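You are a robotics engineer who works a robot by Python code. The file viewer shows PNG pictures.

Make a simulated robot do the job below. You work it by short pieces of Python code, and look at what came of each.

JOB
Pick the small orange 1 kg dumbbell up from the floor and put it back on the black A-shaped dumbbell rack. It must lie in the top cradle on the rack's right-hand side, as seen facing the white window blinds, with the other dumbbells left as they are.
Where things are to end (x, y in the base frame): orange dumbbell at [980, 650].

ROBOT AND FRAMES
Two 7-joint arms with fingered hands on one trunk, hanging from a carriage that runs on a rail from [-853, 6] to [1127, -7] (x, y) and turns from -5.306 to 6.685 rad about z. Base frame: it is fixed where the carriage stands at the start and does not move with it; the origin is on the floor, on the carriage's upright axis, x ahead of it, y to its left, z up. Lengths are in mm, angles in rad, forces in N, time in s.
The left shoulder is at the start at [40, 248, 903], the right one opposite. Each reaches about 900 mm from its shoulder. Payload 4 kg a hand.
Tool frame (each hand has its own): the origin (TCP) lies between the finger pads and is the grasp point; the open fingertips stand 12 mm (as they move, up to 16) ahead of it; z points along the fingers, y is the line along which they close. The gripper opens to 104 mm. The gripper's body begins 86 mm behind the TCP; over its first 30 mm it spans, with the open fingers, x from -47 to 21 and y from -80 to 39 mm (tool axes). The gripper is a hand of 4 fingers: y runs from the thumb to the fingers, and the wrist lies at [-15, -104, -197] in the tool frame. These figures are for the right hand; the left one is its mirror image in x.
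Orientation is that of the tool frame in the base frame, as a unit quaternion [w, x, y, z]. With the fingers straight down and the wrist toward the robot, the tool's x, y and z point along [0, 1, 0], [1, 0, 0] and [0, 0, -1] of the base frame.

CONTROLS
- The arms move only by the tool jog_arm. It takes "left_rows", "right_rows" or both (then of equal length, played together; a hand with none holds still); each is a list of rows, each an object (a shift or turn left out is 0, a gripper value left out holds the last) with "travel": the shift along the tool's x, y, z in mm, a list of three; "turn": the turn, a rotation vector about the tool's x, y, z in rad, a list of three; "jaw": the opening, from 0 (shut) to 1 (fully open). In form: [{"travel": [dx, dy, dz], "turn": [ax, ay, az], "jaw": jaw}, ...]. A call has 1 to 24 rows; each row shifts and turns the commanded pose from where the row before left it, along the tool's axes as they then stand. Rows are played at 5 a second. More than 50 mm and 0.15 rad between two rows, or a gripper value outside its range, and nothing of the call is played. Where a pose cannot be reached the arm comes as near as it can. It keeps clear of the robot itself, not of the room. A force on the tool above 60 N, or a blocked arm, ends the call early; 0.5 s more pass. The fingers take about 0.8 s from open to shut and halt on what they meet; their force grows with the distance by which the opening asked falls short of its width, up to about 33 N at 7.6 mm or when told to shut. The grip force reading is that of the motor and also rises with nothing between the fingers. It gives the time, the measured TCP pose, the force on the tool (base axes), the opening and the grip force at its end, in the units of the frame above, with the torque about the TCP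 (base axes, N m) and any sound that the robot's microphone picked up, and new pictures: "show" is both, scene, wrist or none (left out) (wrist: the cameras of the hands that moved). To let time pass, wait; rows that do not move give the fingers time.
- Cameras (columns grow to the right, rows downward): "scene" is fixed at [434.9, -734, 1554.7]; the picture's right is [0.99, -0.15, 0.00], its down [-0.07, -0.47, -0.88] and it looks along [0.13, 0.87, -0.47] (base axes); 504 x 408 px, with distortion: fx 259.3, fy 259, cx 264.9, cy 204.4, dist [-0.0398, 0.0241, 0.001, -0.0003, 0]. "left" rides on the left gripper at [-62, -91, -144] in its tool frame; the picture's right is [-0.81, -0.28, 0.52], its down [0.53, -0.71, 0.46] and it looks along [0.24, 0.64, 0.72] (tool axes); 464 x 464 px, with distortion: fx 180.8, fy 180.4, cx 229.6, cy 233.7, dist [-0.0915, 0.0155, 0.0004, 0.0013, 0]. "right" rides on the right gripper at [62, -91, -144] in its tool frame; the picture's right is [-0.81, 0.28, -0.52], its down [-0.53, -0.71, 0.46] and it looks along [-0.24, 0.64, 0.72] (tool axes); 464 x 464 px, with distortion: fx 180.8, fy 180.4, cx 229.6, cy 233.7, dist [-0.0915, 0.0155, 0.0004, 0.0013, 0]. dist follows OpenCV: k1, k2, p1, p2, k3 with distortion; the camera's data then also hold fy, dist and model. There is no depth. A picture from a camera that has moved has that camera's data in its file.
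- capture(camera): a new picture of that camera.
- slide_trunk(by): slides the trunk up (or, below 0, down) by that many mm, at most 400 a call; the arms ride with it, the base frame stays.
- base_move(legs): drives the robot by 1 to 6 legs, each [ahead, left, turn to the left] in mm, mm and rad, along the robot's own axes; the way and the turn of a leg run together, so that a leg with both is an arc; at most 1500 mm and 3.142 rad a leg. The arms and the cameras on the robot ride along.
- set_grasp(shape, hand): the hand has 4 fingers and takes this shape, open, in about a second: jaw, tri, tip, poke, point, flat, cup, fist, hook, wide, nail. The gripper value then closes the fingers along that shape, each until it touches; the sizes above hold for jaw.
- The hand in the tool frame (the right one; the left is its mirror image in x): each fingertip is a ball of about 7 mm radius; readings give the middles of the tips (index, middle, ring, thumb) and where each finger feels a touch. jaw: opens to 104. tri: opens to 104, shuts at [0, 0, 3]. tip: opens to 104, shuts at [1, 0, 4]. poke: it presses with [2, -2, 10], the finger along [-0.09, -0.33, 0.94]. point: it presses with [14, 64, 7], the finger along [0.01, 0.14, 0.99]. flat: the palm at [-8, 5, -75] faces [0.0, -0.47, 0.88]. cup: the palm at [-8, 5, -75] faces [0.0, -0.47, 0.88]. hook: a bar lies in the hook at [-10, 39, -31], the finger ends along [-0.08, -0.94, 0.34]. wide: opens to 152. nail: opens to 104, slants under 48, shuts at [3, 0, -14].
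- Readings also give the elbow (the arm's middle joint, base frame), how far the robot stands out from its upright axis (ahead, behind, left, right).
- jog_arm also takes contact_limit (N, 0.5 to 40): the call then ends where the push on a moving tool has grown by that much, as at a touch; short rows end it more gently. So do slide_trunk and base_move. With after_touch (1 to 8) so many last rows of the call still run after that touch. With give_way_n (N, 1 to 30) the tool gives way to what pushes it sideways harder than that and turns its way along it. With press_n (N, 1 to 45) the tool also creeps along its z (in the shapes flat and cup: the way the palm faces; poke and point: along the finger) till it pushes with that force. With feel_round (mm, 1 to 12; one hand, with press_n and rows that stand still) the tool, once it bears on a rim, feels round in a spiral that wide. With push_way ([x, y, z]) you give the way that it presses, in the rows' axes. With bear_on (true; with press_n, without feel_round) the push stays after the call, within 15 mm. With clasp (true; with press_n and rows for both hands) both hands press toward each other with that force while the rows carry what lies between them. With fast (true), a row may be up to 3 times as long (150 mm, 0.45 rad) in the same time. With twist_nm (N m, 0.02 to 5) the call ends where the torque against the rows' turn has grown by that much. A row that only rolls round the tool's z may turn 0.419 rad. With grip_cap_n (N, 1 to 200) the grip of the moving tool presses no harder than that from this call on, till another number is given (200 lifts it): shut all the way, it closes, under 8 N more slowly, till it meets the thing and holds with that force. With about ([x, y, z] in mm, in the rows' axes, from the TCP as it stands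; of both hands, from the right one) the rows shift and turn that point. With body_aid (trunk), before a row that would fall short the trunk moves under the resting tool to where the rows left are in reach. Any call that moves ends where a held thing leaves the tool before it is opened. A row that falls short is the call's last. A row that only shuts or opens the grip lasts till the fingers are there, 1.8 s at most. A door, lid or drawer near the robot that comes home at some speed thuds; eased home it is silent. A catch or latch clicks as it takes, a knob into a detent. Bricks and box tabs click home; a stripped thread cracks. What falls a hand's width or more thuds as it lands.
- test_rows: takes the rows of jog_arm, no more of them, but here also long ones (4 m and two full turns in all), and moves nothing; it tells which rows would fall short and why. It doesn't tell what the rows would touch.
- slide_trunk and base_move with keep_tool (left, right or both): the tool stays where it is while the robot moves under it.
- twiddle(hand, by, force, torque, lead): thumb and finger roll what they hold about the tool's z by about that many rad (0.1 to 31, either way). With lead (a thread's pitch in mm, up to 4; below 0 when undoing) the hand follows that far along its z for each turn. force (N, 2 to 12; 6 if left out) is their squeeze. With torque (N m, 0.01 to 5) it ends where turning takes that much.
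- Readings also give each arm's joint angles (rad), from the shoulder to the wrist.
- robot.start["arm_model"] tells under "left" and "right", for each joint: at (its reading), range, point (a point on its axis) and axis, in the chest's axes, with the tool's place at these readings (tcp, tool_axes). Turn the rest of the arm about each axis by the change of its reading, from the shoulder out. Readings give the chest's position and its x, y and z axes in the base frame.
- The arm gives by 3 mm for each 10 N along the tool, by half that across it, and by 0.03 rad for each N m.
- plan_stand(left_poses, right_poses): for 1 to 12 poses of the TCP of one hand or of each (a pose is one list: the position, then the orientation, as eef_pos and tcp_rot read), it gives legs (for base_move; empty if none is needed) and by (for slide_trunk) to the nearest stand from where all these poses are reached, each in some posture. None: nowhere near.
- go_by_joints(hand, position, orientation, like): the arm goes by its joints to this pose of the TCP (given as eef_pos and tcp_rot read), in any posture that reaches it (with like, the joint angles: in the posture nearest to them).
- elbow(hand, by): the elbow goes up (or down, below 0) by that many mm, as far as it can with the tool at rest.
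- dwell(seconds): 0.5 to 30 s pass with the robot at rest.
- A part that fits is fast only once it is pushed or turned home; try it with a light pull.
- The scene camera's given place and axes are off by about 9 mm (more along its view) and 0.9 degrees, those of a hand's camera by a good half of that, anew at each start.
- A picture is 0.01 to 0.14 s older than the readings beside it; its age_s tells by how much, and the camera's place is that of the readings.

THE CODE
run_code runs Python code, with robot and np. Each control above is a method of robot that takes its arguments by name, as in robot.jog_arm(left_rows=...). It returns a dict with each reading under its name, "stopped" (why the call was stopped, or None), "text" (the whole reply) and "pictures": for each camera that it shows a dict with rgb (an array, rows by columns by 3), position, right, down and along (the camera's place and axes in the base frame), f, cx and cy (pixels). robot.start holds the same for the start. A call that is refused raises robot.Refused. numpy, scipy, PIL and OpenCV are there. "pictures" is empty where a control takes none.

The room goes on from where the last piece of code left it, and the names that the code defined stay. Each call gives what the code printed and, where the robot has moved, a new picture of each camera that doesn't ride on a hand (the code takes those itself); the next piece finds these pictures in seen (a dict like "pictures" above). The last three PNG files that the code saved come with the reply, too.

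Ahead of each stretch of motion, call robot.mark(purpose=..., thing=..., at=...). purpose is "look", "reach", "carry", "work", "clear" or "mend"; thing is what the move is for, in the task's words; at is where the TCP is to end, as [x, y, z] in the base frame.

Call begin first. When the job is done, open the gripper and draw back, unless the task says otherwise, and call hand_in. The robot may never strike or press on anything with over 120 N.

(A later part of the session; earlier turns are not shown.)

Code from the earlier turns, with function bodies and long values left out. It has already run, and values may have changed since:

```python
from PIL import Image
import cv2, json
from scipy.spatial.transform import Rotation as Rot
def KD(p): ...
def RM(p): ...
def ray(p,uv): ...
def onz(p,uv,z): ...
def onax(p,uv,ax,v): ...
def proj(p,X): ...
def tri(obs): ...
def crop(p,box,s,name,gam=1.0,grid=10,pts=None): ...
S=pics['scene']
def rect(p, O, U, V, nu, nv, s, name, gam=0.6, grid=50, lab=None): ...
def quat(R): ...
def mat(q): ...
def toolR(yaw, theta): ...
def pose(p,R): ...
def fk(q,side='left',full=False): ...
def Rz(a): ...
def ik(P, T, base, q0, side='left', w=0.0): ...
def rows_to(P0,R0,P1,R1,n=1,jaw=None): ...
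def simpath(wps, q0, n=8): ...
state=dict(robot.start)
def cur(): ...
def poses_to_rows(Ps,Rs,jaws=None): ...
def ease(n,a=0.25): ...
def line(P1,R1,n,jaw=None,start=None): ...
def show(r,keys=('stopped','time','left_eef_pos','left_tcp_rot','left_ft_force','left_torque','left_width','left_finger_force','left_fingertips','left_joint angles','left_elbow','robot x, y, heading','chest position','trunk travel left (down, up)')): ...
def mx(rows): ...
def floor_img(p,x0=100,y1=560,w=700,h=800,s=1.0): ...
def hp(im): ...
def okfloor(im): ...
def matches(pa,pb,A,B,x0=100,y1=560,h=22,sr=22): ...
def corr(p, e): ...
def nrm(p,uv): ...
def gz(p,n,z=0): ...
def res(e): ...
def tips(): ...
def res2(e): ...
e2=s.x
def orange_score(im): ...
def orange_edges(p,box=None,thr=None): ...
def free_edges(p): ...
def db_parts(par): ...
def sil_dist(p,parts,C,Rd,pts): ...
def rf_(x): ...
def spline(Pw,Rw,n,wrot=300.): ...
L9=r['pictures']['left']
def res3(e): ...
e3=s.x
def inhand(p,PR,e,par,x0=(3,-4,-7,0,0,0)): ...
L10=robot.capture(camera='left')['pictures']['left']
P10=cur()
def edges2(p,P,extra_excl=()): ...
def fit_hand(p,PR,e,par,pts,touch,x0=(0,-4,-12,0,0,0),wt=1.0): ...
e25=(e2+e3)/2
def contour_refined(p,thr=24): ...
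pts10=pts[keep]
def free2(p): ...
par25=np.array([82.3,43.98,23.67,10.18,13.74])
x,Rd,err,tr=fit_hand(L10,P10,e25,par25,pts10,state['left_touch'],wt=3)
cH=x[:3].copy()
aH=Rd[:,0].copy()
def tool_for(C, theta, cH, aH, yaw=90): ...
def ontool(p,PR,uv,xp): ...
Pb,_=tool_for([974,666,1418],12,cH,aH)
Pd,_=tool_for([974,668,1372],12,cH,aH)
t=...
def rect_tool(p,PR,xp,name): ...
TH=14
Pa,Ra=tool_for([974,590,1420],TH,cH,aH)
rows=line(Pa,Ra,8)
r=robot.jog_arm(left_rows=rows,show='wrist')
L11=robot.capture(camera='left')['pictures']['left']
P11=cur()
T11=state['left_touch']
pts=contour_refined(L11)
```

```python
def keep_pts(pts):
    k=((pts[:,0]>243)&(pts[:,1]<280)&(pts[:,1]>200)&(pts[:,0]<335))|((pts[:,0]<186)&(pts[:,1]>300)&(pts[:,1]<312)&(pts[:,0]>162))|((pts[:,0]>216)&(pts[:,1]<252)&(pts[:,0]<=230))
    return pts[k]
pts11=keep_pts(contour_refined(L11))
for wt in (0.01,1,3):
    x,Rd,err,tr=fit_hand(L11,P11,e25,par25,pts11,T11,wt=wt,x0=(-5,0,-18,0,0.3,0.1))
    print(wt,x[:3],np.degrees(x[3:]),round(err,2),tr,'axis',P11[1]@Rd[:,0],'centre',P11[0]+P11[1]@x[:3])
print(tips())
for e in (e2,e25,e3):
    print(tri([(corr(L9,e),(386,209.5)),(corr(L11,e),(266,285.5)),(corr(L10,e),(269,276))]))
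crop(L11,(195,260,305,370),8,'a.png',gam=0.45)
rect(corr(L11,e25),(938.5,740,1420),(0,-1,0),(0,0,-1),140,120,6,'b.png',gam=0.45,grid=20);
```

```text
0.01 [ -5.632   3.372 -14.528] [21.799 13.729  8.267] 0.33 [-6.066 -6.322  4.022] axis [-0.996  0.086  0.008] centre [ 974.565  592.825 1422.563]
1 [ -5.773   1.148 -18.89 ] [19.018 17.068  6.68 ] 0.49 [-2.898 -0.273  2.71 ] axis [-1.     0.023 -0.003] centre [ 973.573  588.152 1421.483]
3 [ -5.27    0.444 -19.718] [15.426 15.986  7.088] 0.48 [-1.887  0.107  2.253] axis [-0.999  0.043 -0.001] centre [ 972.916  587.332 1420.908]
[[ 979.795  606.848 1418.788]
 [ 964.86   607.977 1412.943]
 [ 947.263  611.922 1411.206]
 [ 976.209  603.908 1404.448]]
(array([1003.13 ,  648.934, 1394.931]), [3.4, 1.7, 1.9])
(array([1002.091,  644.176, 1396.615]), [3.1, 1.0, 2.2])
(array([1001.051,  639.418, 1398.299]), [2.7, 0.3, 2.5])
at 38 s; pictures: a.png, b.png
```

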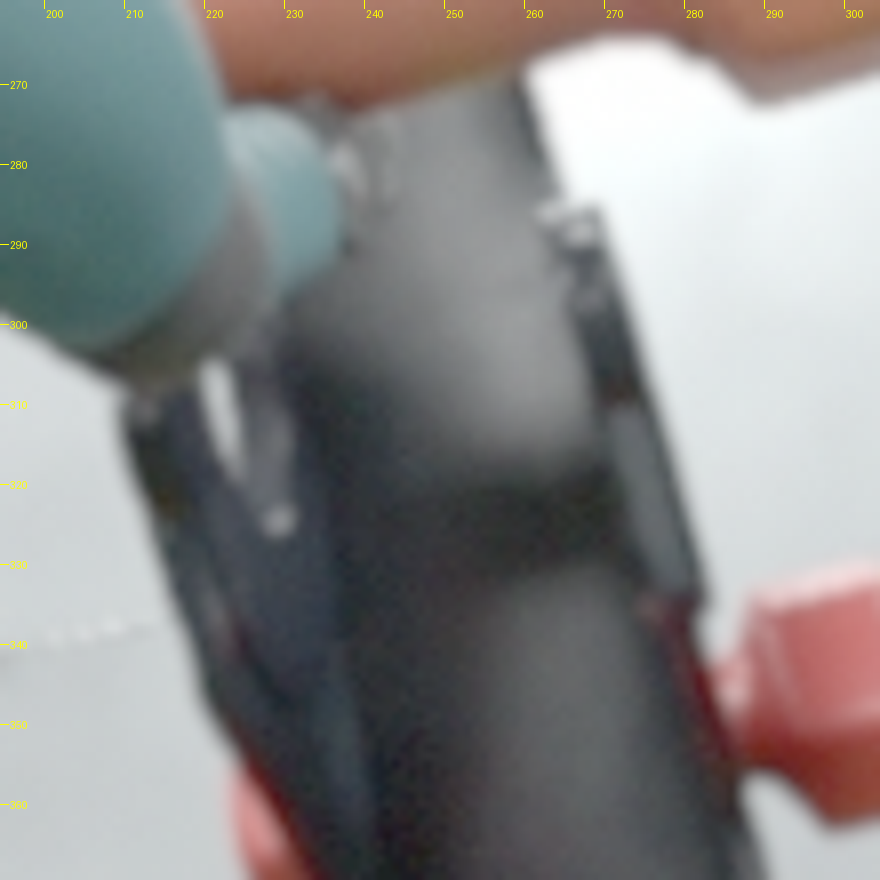

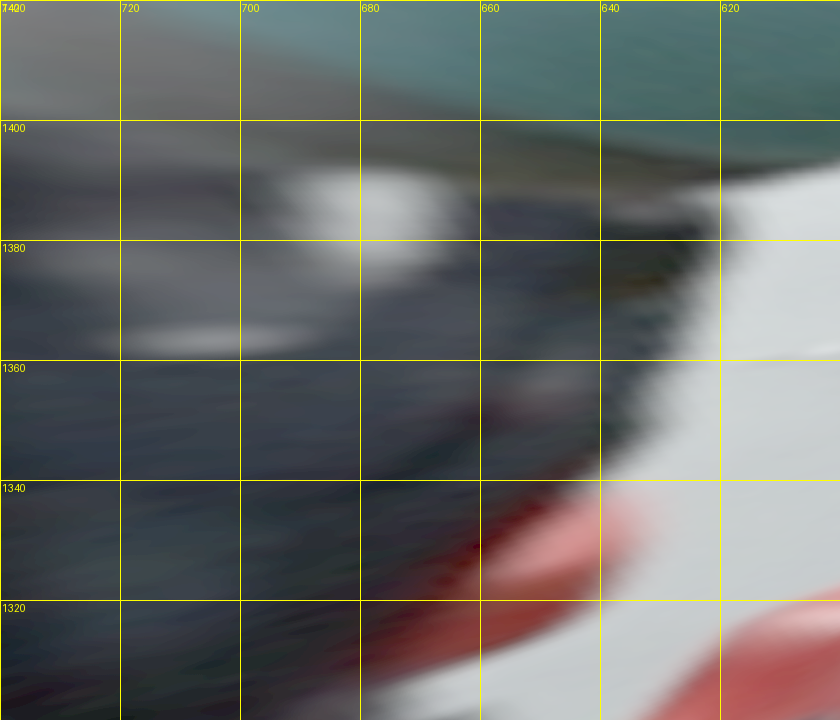

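```python
Pc,Rc=cur()
off=np.array([-0.7,-18,6.5])
path=[[974.5,605,1421],[975.5,628,1420],[975.5,648,1418],[975.5,662,1414],[975.5,669,1406],[975.5,672,1396],[975.5,673,1386],[975.5,673,1378],[975.5,673,1372],[975.5,673,1367]]
Ps=[Pc]+[np.array(p)-off for p in path]
rows=poses_to_rows(Ps,[Rc]*len(Ps))
r=robot.jog_arm(left_rows=rows,contact_limit=5,show='wrist'); show(r)
L12=robot.capture(camera='left')['pictures']['left']; P12=cur(); T12=state['left_touch']
print(tips(),P12[0]+off)
crop(L12,(140,170,380,400),4,'a.png',gam=0.5)
```

```text
stopped stopped in row 10 (left hand): the force on the tool changed by as much as was asked; the commanded pose now lies on the row's line, as far along as the tool got
time 43.2
left_eef_pos [976.5, 690.7, 1373.4]
left_tcp_rot [0.161, 0.051, 0.784, 0.597]
left_ft_force [-0.8, 1.1, -7.7]
left_torque [0.14, -0.1, 0.04]
left_width 7.3
left_finger_force 32.7
left_fingertips [[-6.1, 3.9, 1.9], [9.2, -2.7, -0.7], [26.2, -1.4, -6.1], [-1.4, -10.1, 0.1]]
left_joint angles [0.496, 0.525, 0.356, 1.868, -1.059, -0.997, 0.923]
left_elbow [685.2, 417.6, 1055.7]
robot x, y, heading [489.7, -8.8, 0.001]
chest position [490.5, -4.0, 1282.1]
trunk travel left (down, up) [-405.0, 358.0]
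left_touch [[-8.0, 9.9, -14.3], [6.9, 10.3, -15.3], [26.8, 13.5, -21.3], [-1.7, -13.1, -13.2]]
left joints allow a turn about the tool's z of [5.061, -2.793]
stopped in row 10 (left hand) the force on the tool changed by as much as was asked; the commanded pose now lies on the row's line, as far along as the tool got
[[ 982.409  691.886 1377.839]
 [ 967.909  691.801 1369.229]
 [ 950.04   691.828 1368.479]
 [ 978.986  687.566 1364.02 ]] [ 975.8  672.7 1379.9]
at 43 s; pictures: scene, a.png
```

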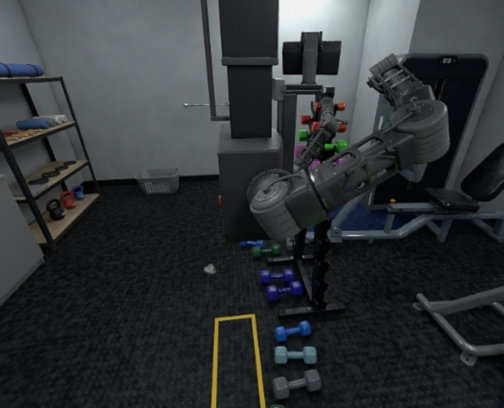

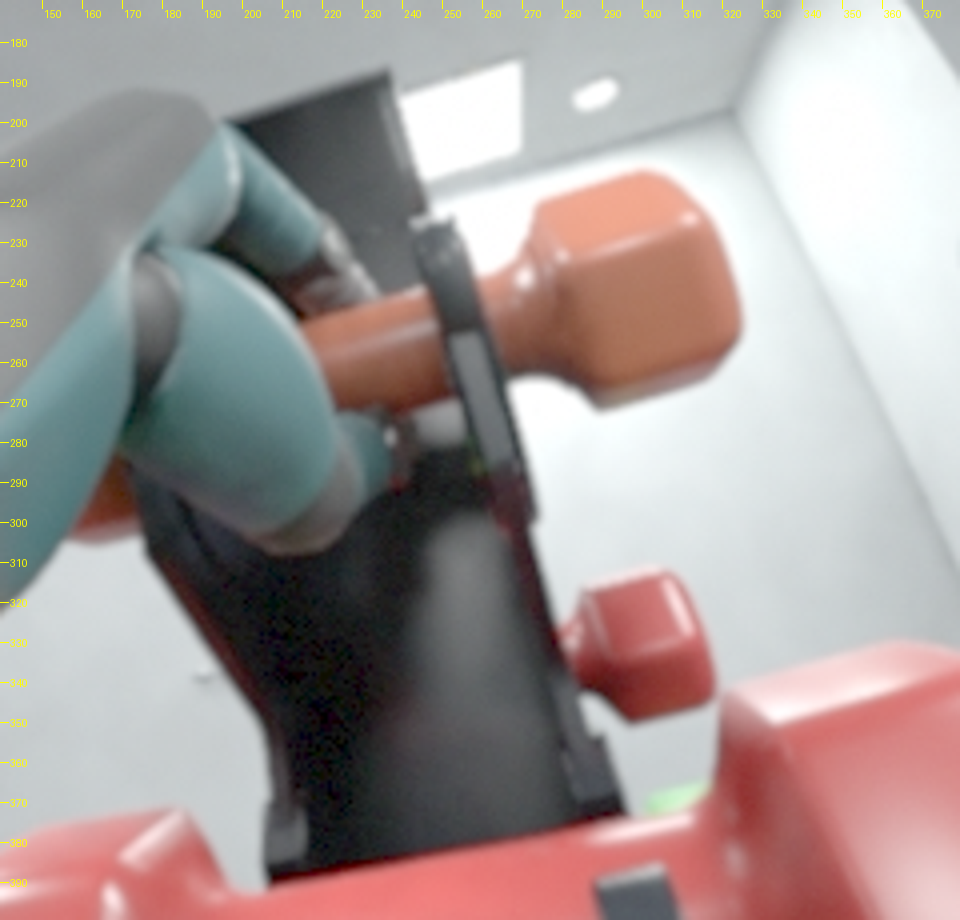

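```python
Pc,Rc=cur()
Ps=[Pc+np.array(d) for d in ([0,0,0],[0,1.5,-1.5],[0,2.5,-3],[0,3,-4.5],[0,3,-6],[0,3,-7.5],[0,3,-9])]
rows=poses_to_rows(Ps,[Rc]*len(Ps))
r=robot.jog_arm(left_rows=rows,contact_limit=8,show='wrist'); show(r)
L13=robot.capture(camera='left')['pictures']['left']; P13=cur(); T13=state['left_touch']
print(tips(),P13[0]+off)
crop(L13,(140,170,380,400),4,'a.png',gam=0.5)
```

```text
stopped stopped in row 5 (left hand): the force on the tool changed by as much as was asked; the commanded pose now lies on the row's line, as far along as the tool got
time 44.7
left_eef_pos [976.6, 691.4, 1371.3]
left_tcp_rot [0.159, 0.05, 0.784, 0.597]
left_ft_force [0.5, 0.4, -5.5]
left_torque [0.14, -0.01, 0.08]
left_width 6.3
left_finger_force 32.7
left_fingertips [[-6.1, 3.9, 1.9], [11.1, -5.3, -2.1], [25.8, -1.5, -4.5], [-1.4, -10.1, 0.1]]
left_joint angles [0.497, 0.525, 0.356, 1.861, -1.061, -0.995, 0.925]
left_elbow [685.6, 416.7, 1053.9]
robot x, y, heading [489.7, -8.8, 0.001]
chest position [490.7, -4.0, 1282.1]
trunk travel left (down, up) [-405.0, 358.0]
left_touch [[-7.9, 10.5, -14.4], [14.1, 11.1, -16.1], [27.6, 15.6, -11.8], [-1.6, -13.4, -13.6]]
left joints allow a turn about the tool's z of [5.061, -2.793]
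stopped in row 5 (left hand) the force on the tool changed by as much as was asked; the commanded pose now lies on the row's line, as far along as the tool got
[[ 982.513  692.609 1375.727]
 [ 966.059  690.955 1364.637]
 [ 951.01   693.761 1366.034]
 [ 979.08   688.274 1361.916]] [ 975.9  673.4 1377.8]
at 45 s; pictures: scene, a.png
```

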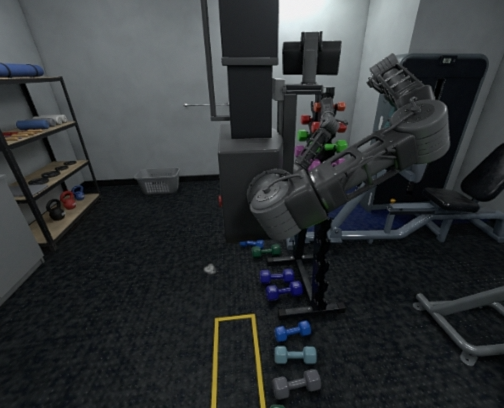

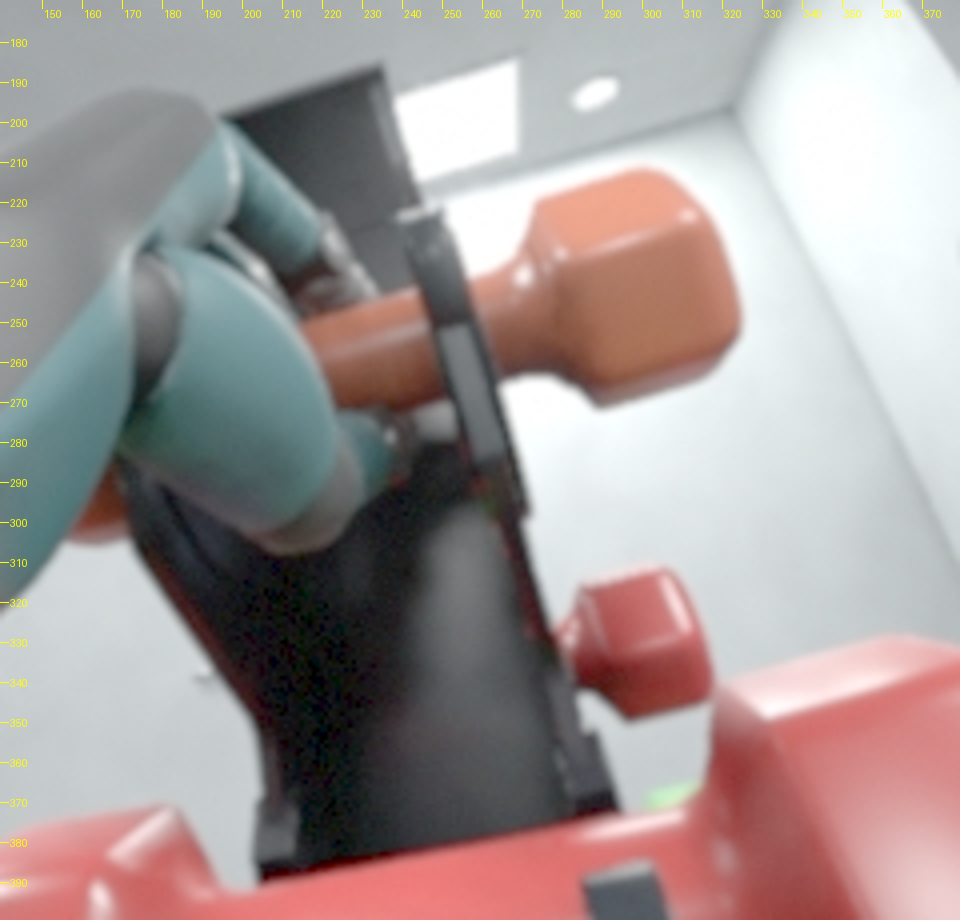

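```python
Pc,Rc=cur()
Ps=[Pc+np.array(d) for d in ([0,0,0],[0,0,-0.7],[1,-1,-0.7],[2.5,-3,-0.5],[3,-6,0.5],[3,-7,0.8])]
rows=poses_to_rows(Ps,[Rc]*len(Ps),[0,0.14,0.27,0.4,0.5,0.5])
robot.mark(purpose='clear',thing='orange dumbbell',at=[978,560,1400])
r=robot.jog_arm(left_rows=rows,show='wrist'); show(r)
L14=robot.capture(camera='left')['pictures']['left']; P14=cur()
print(tips(),r.get('left_touch'))
crop(L14,(140,170,380,400),4,'a.png',gam=0.5)
```

```text
stopped None
time 47.1
left_eef_pos [982.2, 686.9, 1372.7]
left_tcp_rot [0.157, 0.052, 0.782, 0.6]
left_ft_force [5.3, -1.6, -2.4]
left_torque [0.06, 0.11, 0.01]
left_width 52.0
left_finger_force 0.0
left_fingertips [[-6.7, 33.4, 4.4], [11.1, 33.0, 3.3], [26.9, 46.5, -2.1], [0.3, -33.8, 3.7]]
left_joint angles [0.501, 0.518, 0.34, 1.862, -1.079, -0.998, 0.925]
left_elbow [686.6, 415.0, 1053.8]
robot x, y, heading [489.7, -8.8, 0.001]
chest position [491.0, -3.6, 1283.4]
trunk travel left (down, up) [-405.0, 358.0]
left_touch [None, None, [32.6, 50.7, -7.8], None]
left joints allow a turn about the tool's z of [5.061, -2.793]
[[ 986.309  698.297 1404.841]
 [ 969.188  701.978 1401.448]
 [ 951.141  704.956 1412.695]
 [ 986.68   681.143 1339.489]] [None, None, [32.6, 50.7, -7.8], None]
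at 47 s; pictures: scene, a.png
```

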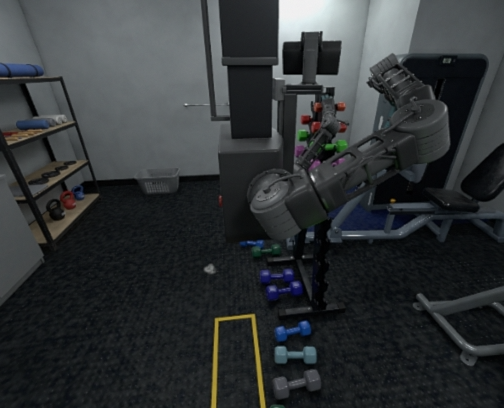

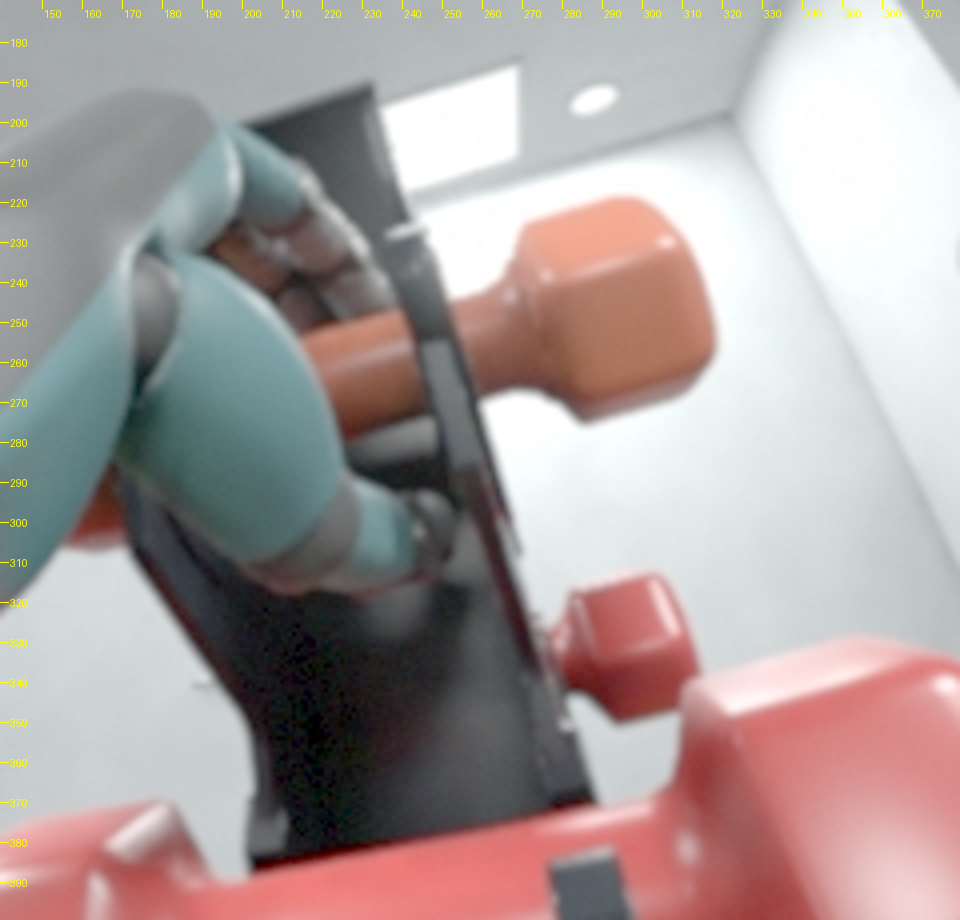

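```python
Pc,Rc=cur()
ds=[[0,0,0],[-0.5,-5,1],[-1.5,-13,2.5],[-3,-24,5],[-3.5,-37,8],[-4,-52,11.5],[-4,-70,16],[-4,-92,21],[-4,-116,26],[-4,-138,30],[-4,-152,32],[-4,-158,33]]
Ps=[Pc+np.array(d) for d in ds]
rows=poses_to_rows(Ps,[Rc]*len(Ps))
t=robot.test_rows(left_rows=rows); print(t['text'])
if 'every row is in reach' in t['text']:
    robot.mark(purpose='clear',thing='orange dumbbell',at=[float(v) for v in Ps[-1]])
    r=robot.jog_arm(left_rows=rows,show='wrist'); show(r)
    L15=robot.capture(camera='left')['pictures']['left']; P15=cur()
    S15=robot.capture(camera='scene')['pictures']['scene']
    crop(L15,(0,0,464,464),2,'a.png',gam=0.7,grid=50)
    crop(S15,(285,75,365,185),9,'b.png',gam=0.6)
    rect(corr(L15,e25),(860,675,1480),(1,0,0),(0,0,-1),230,260,4,'c.png',gam=0.55,grid=20)
```

```text
every row is in reach
left fingertips at the last pose, as now bent (base frame): [[978.0, 540.0, 1437.0], [961.0, 543.0, 1434.0], [944.0, 548.0, 1445.0], [979.0, 522.0, 1372.0]]
stopped None
time 49.7
left_eef_pos [976.2, 529.7, 1405.4]
left_tcp_rot [0.157, 0.05, 0.783, 0.599]
left_ft_force [-0.1, 1.1, -0.1]
left_torque [0.02, 0.01, -0.01]
left_width 52.1
left_finger_force 0.0
left_fingertips [[-6.7, 33.4, 4.4], [11.1, 33.0, 3.3], [27.7, 32.7, 0.4], [0.3, -33.8, 3.7]]
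left_joint angles [0.606, 0.346, 0.049, 2.084, -1.258, -1.255, 0.71]
left_elbow [730.0, 358.5, 1046.1]
robot x, y, heading [489.7, -8.8, 0.001]
chest position [490.2, -3.3, 1282.1]
trunk travel left (down, up) [-405.0, 358.0]
left joints allow a turn about the tool's z of [2.793, -2.793]
at 50 s; pictures: scene, a.png, b.png, c.png
```

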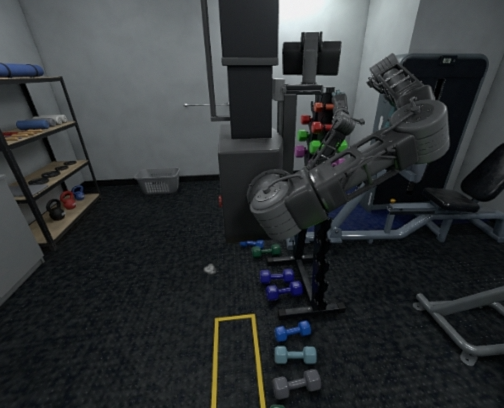

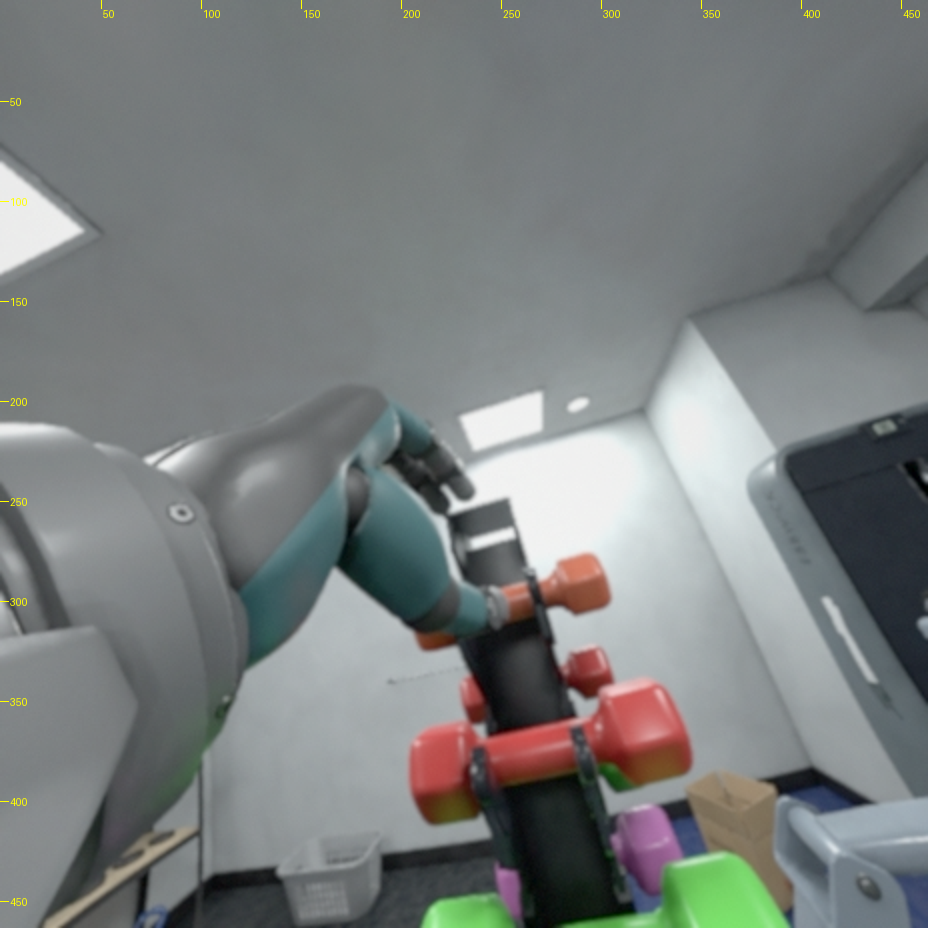

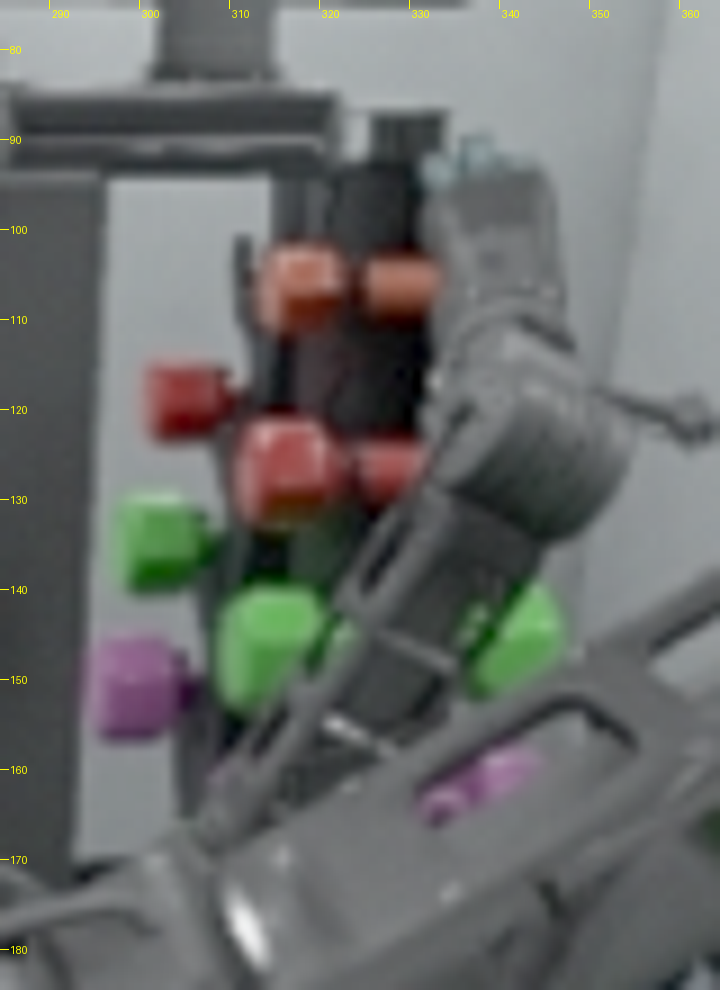

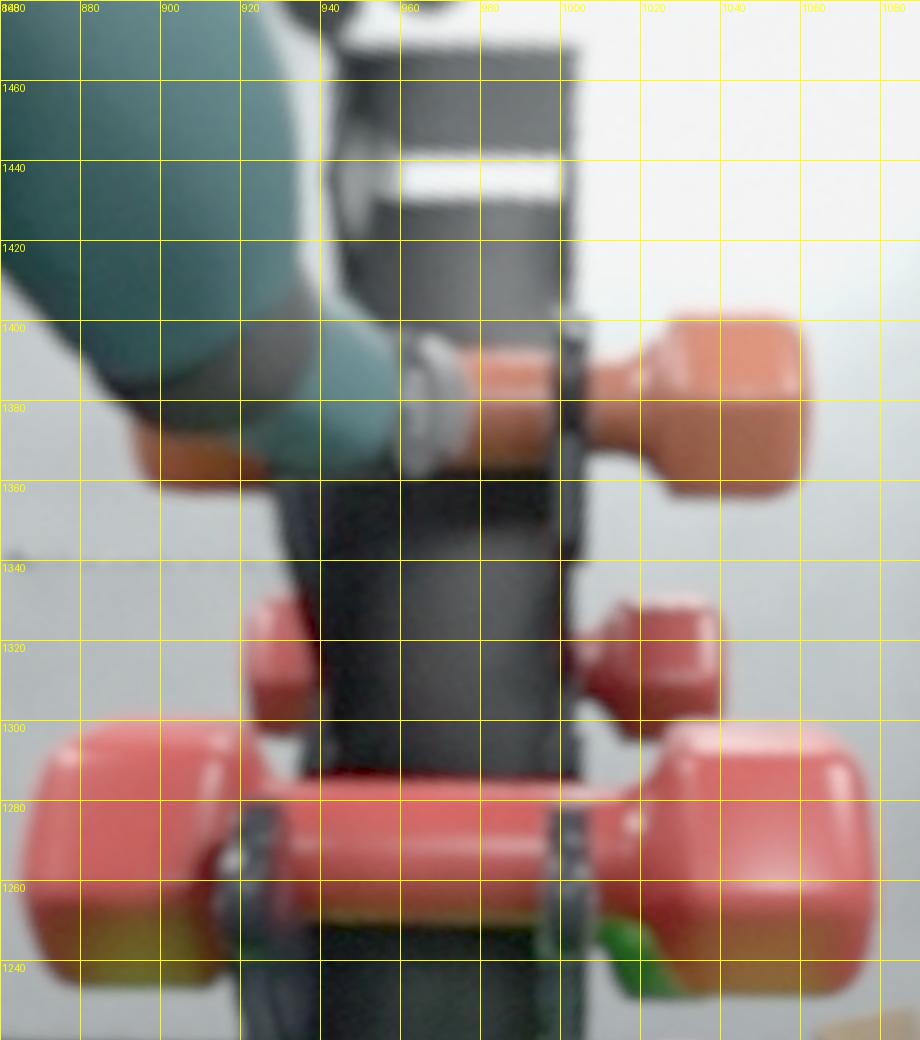

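Request:
hand_in()

```text
Handed in.
```

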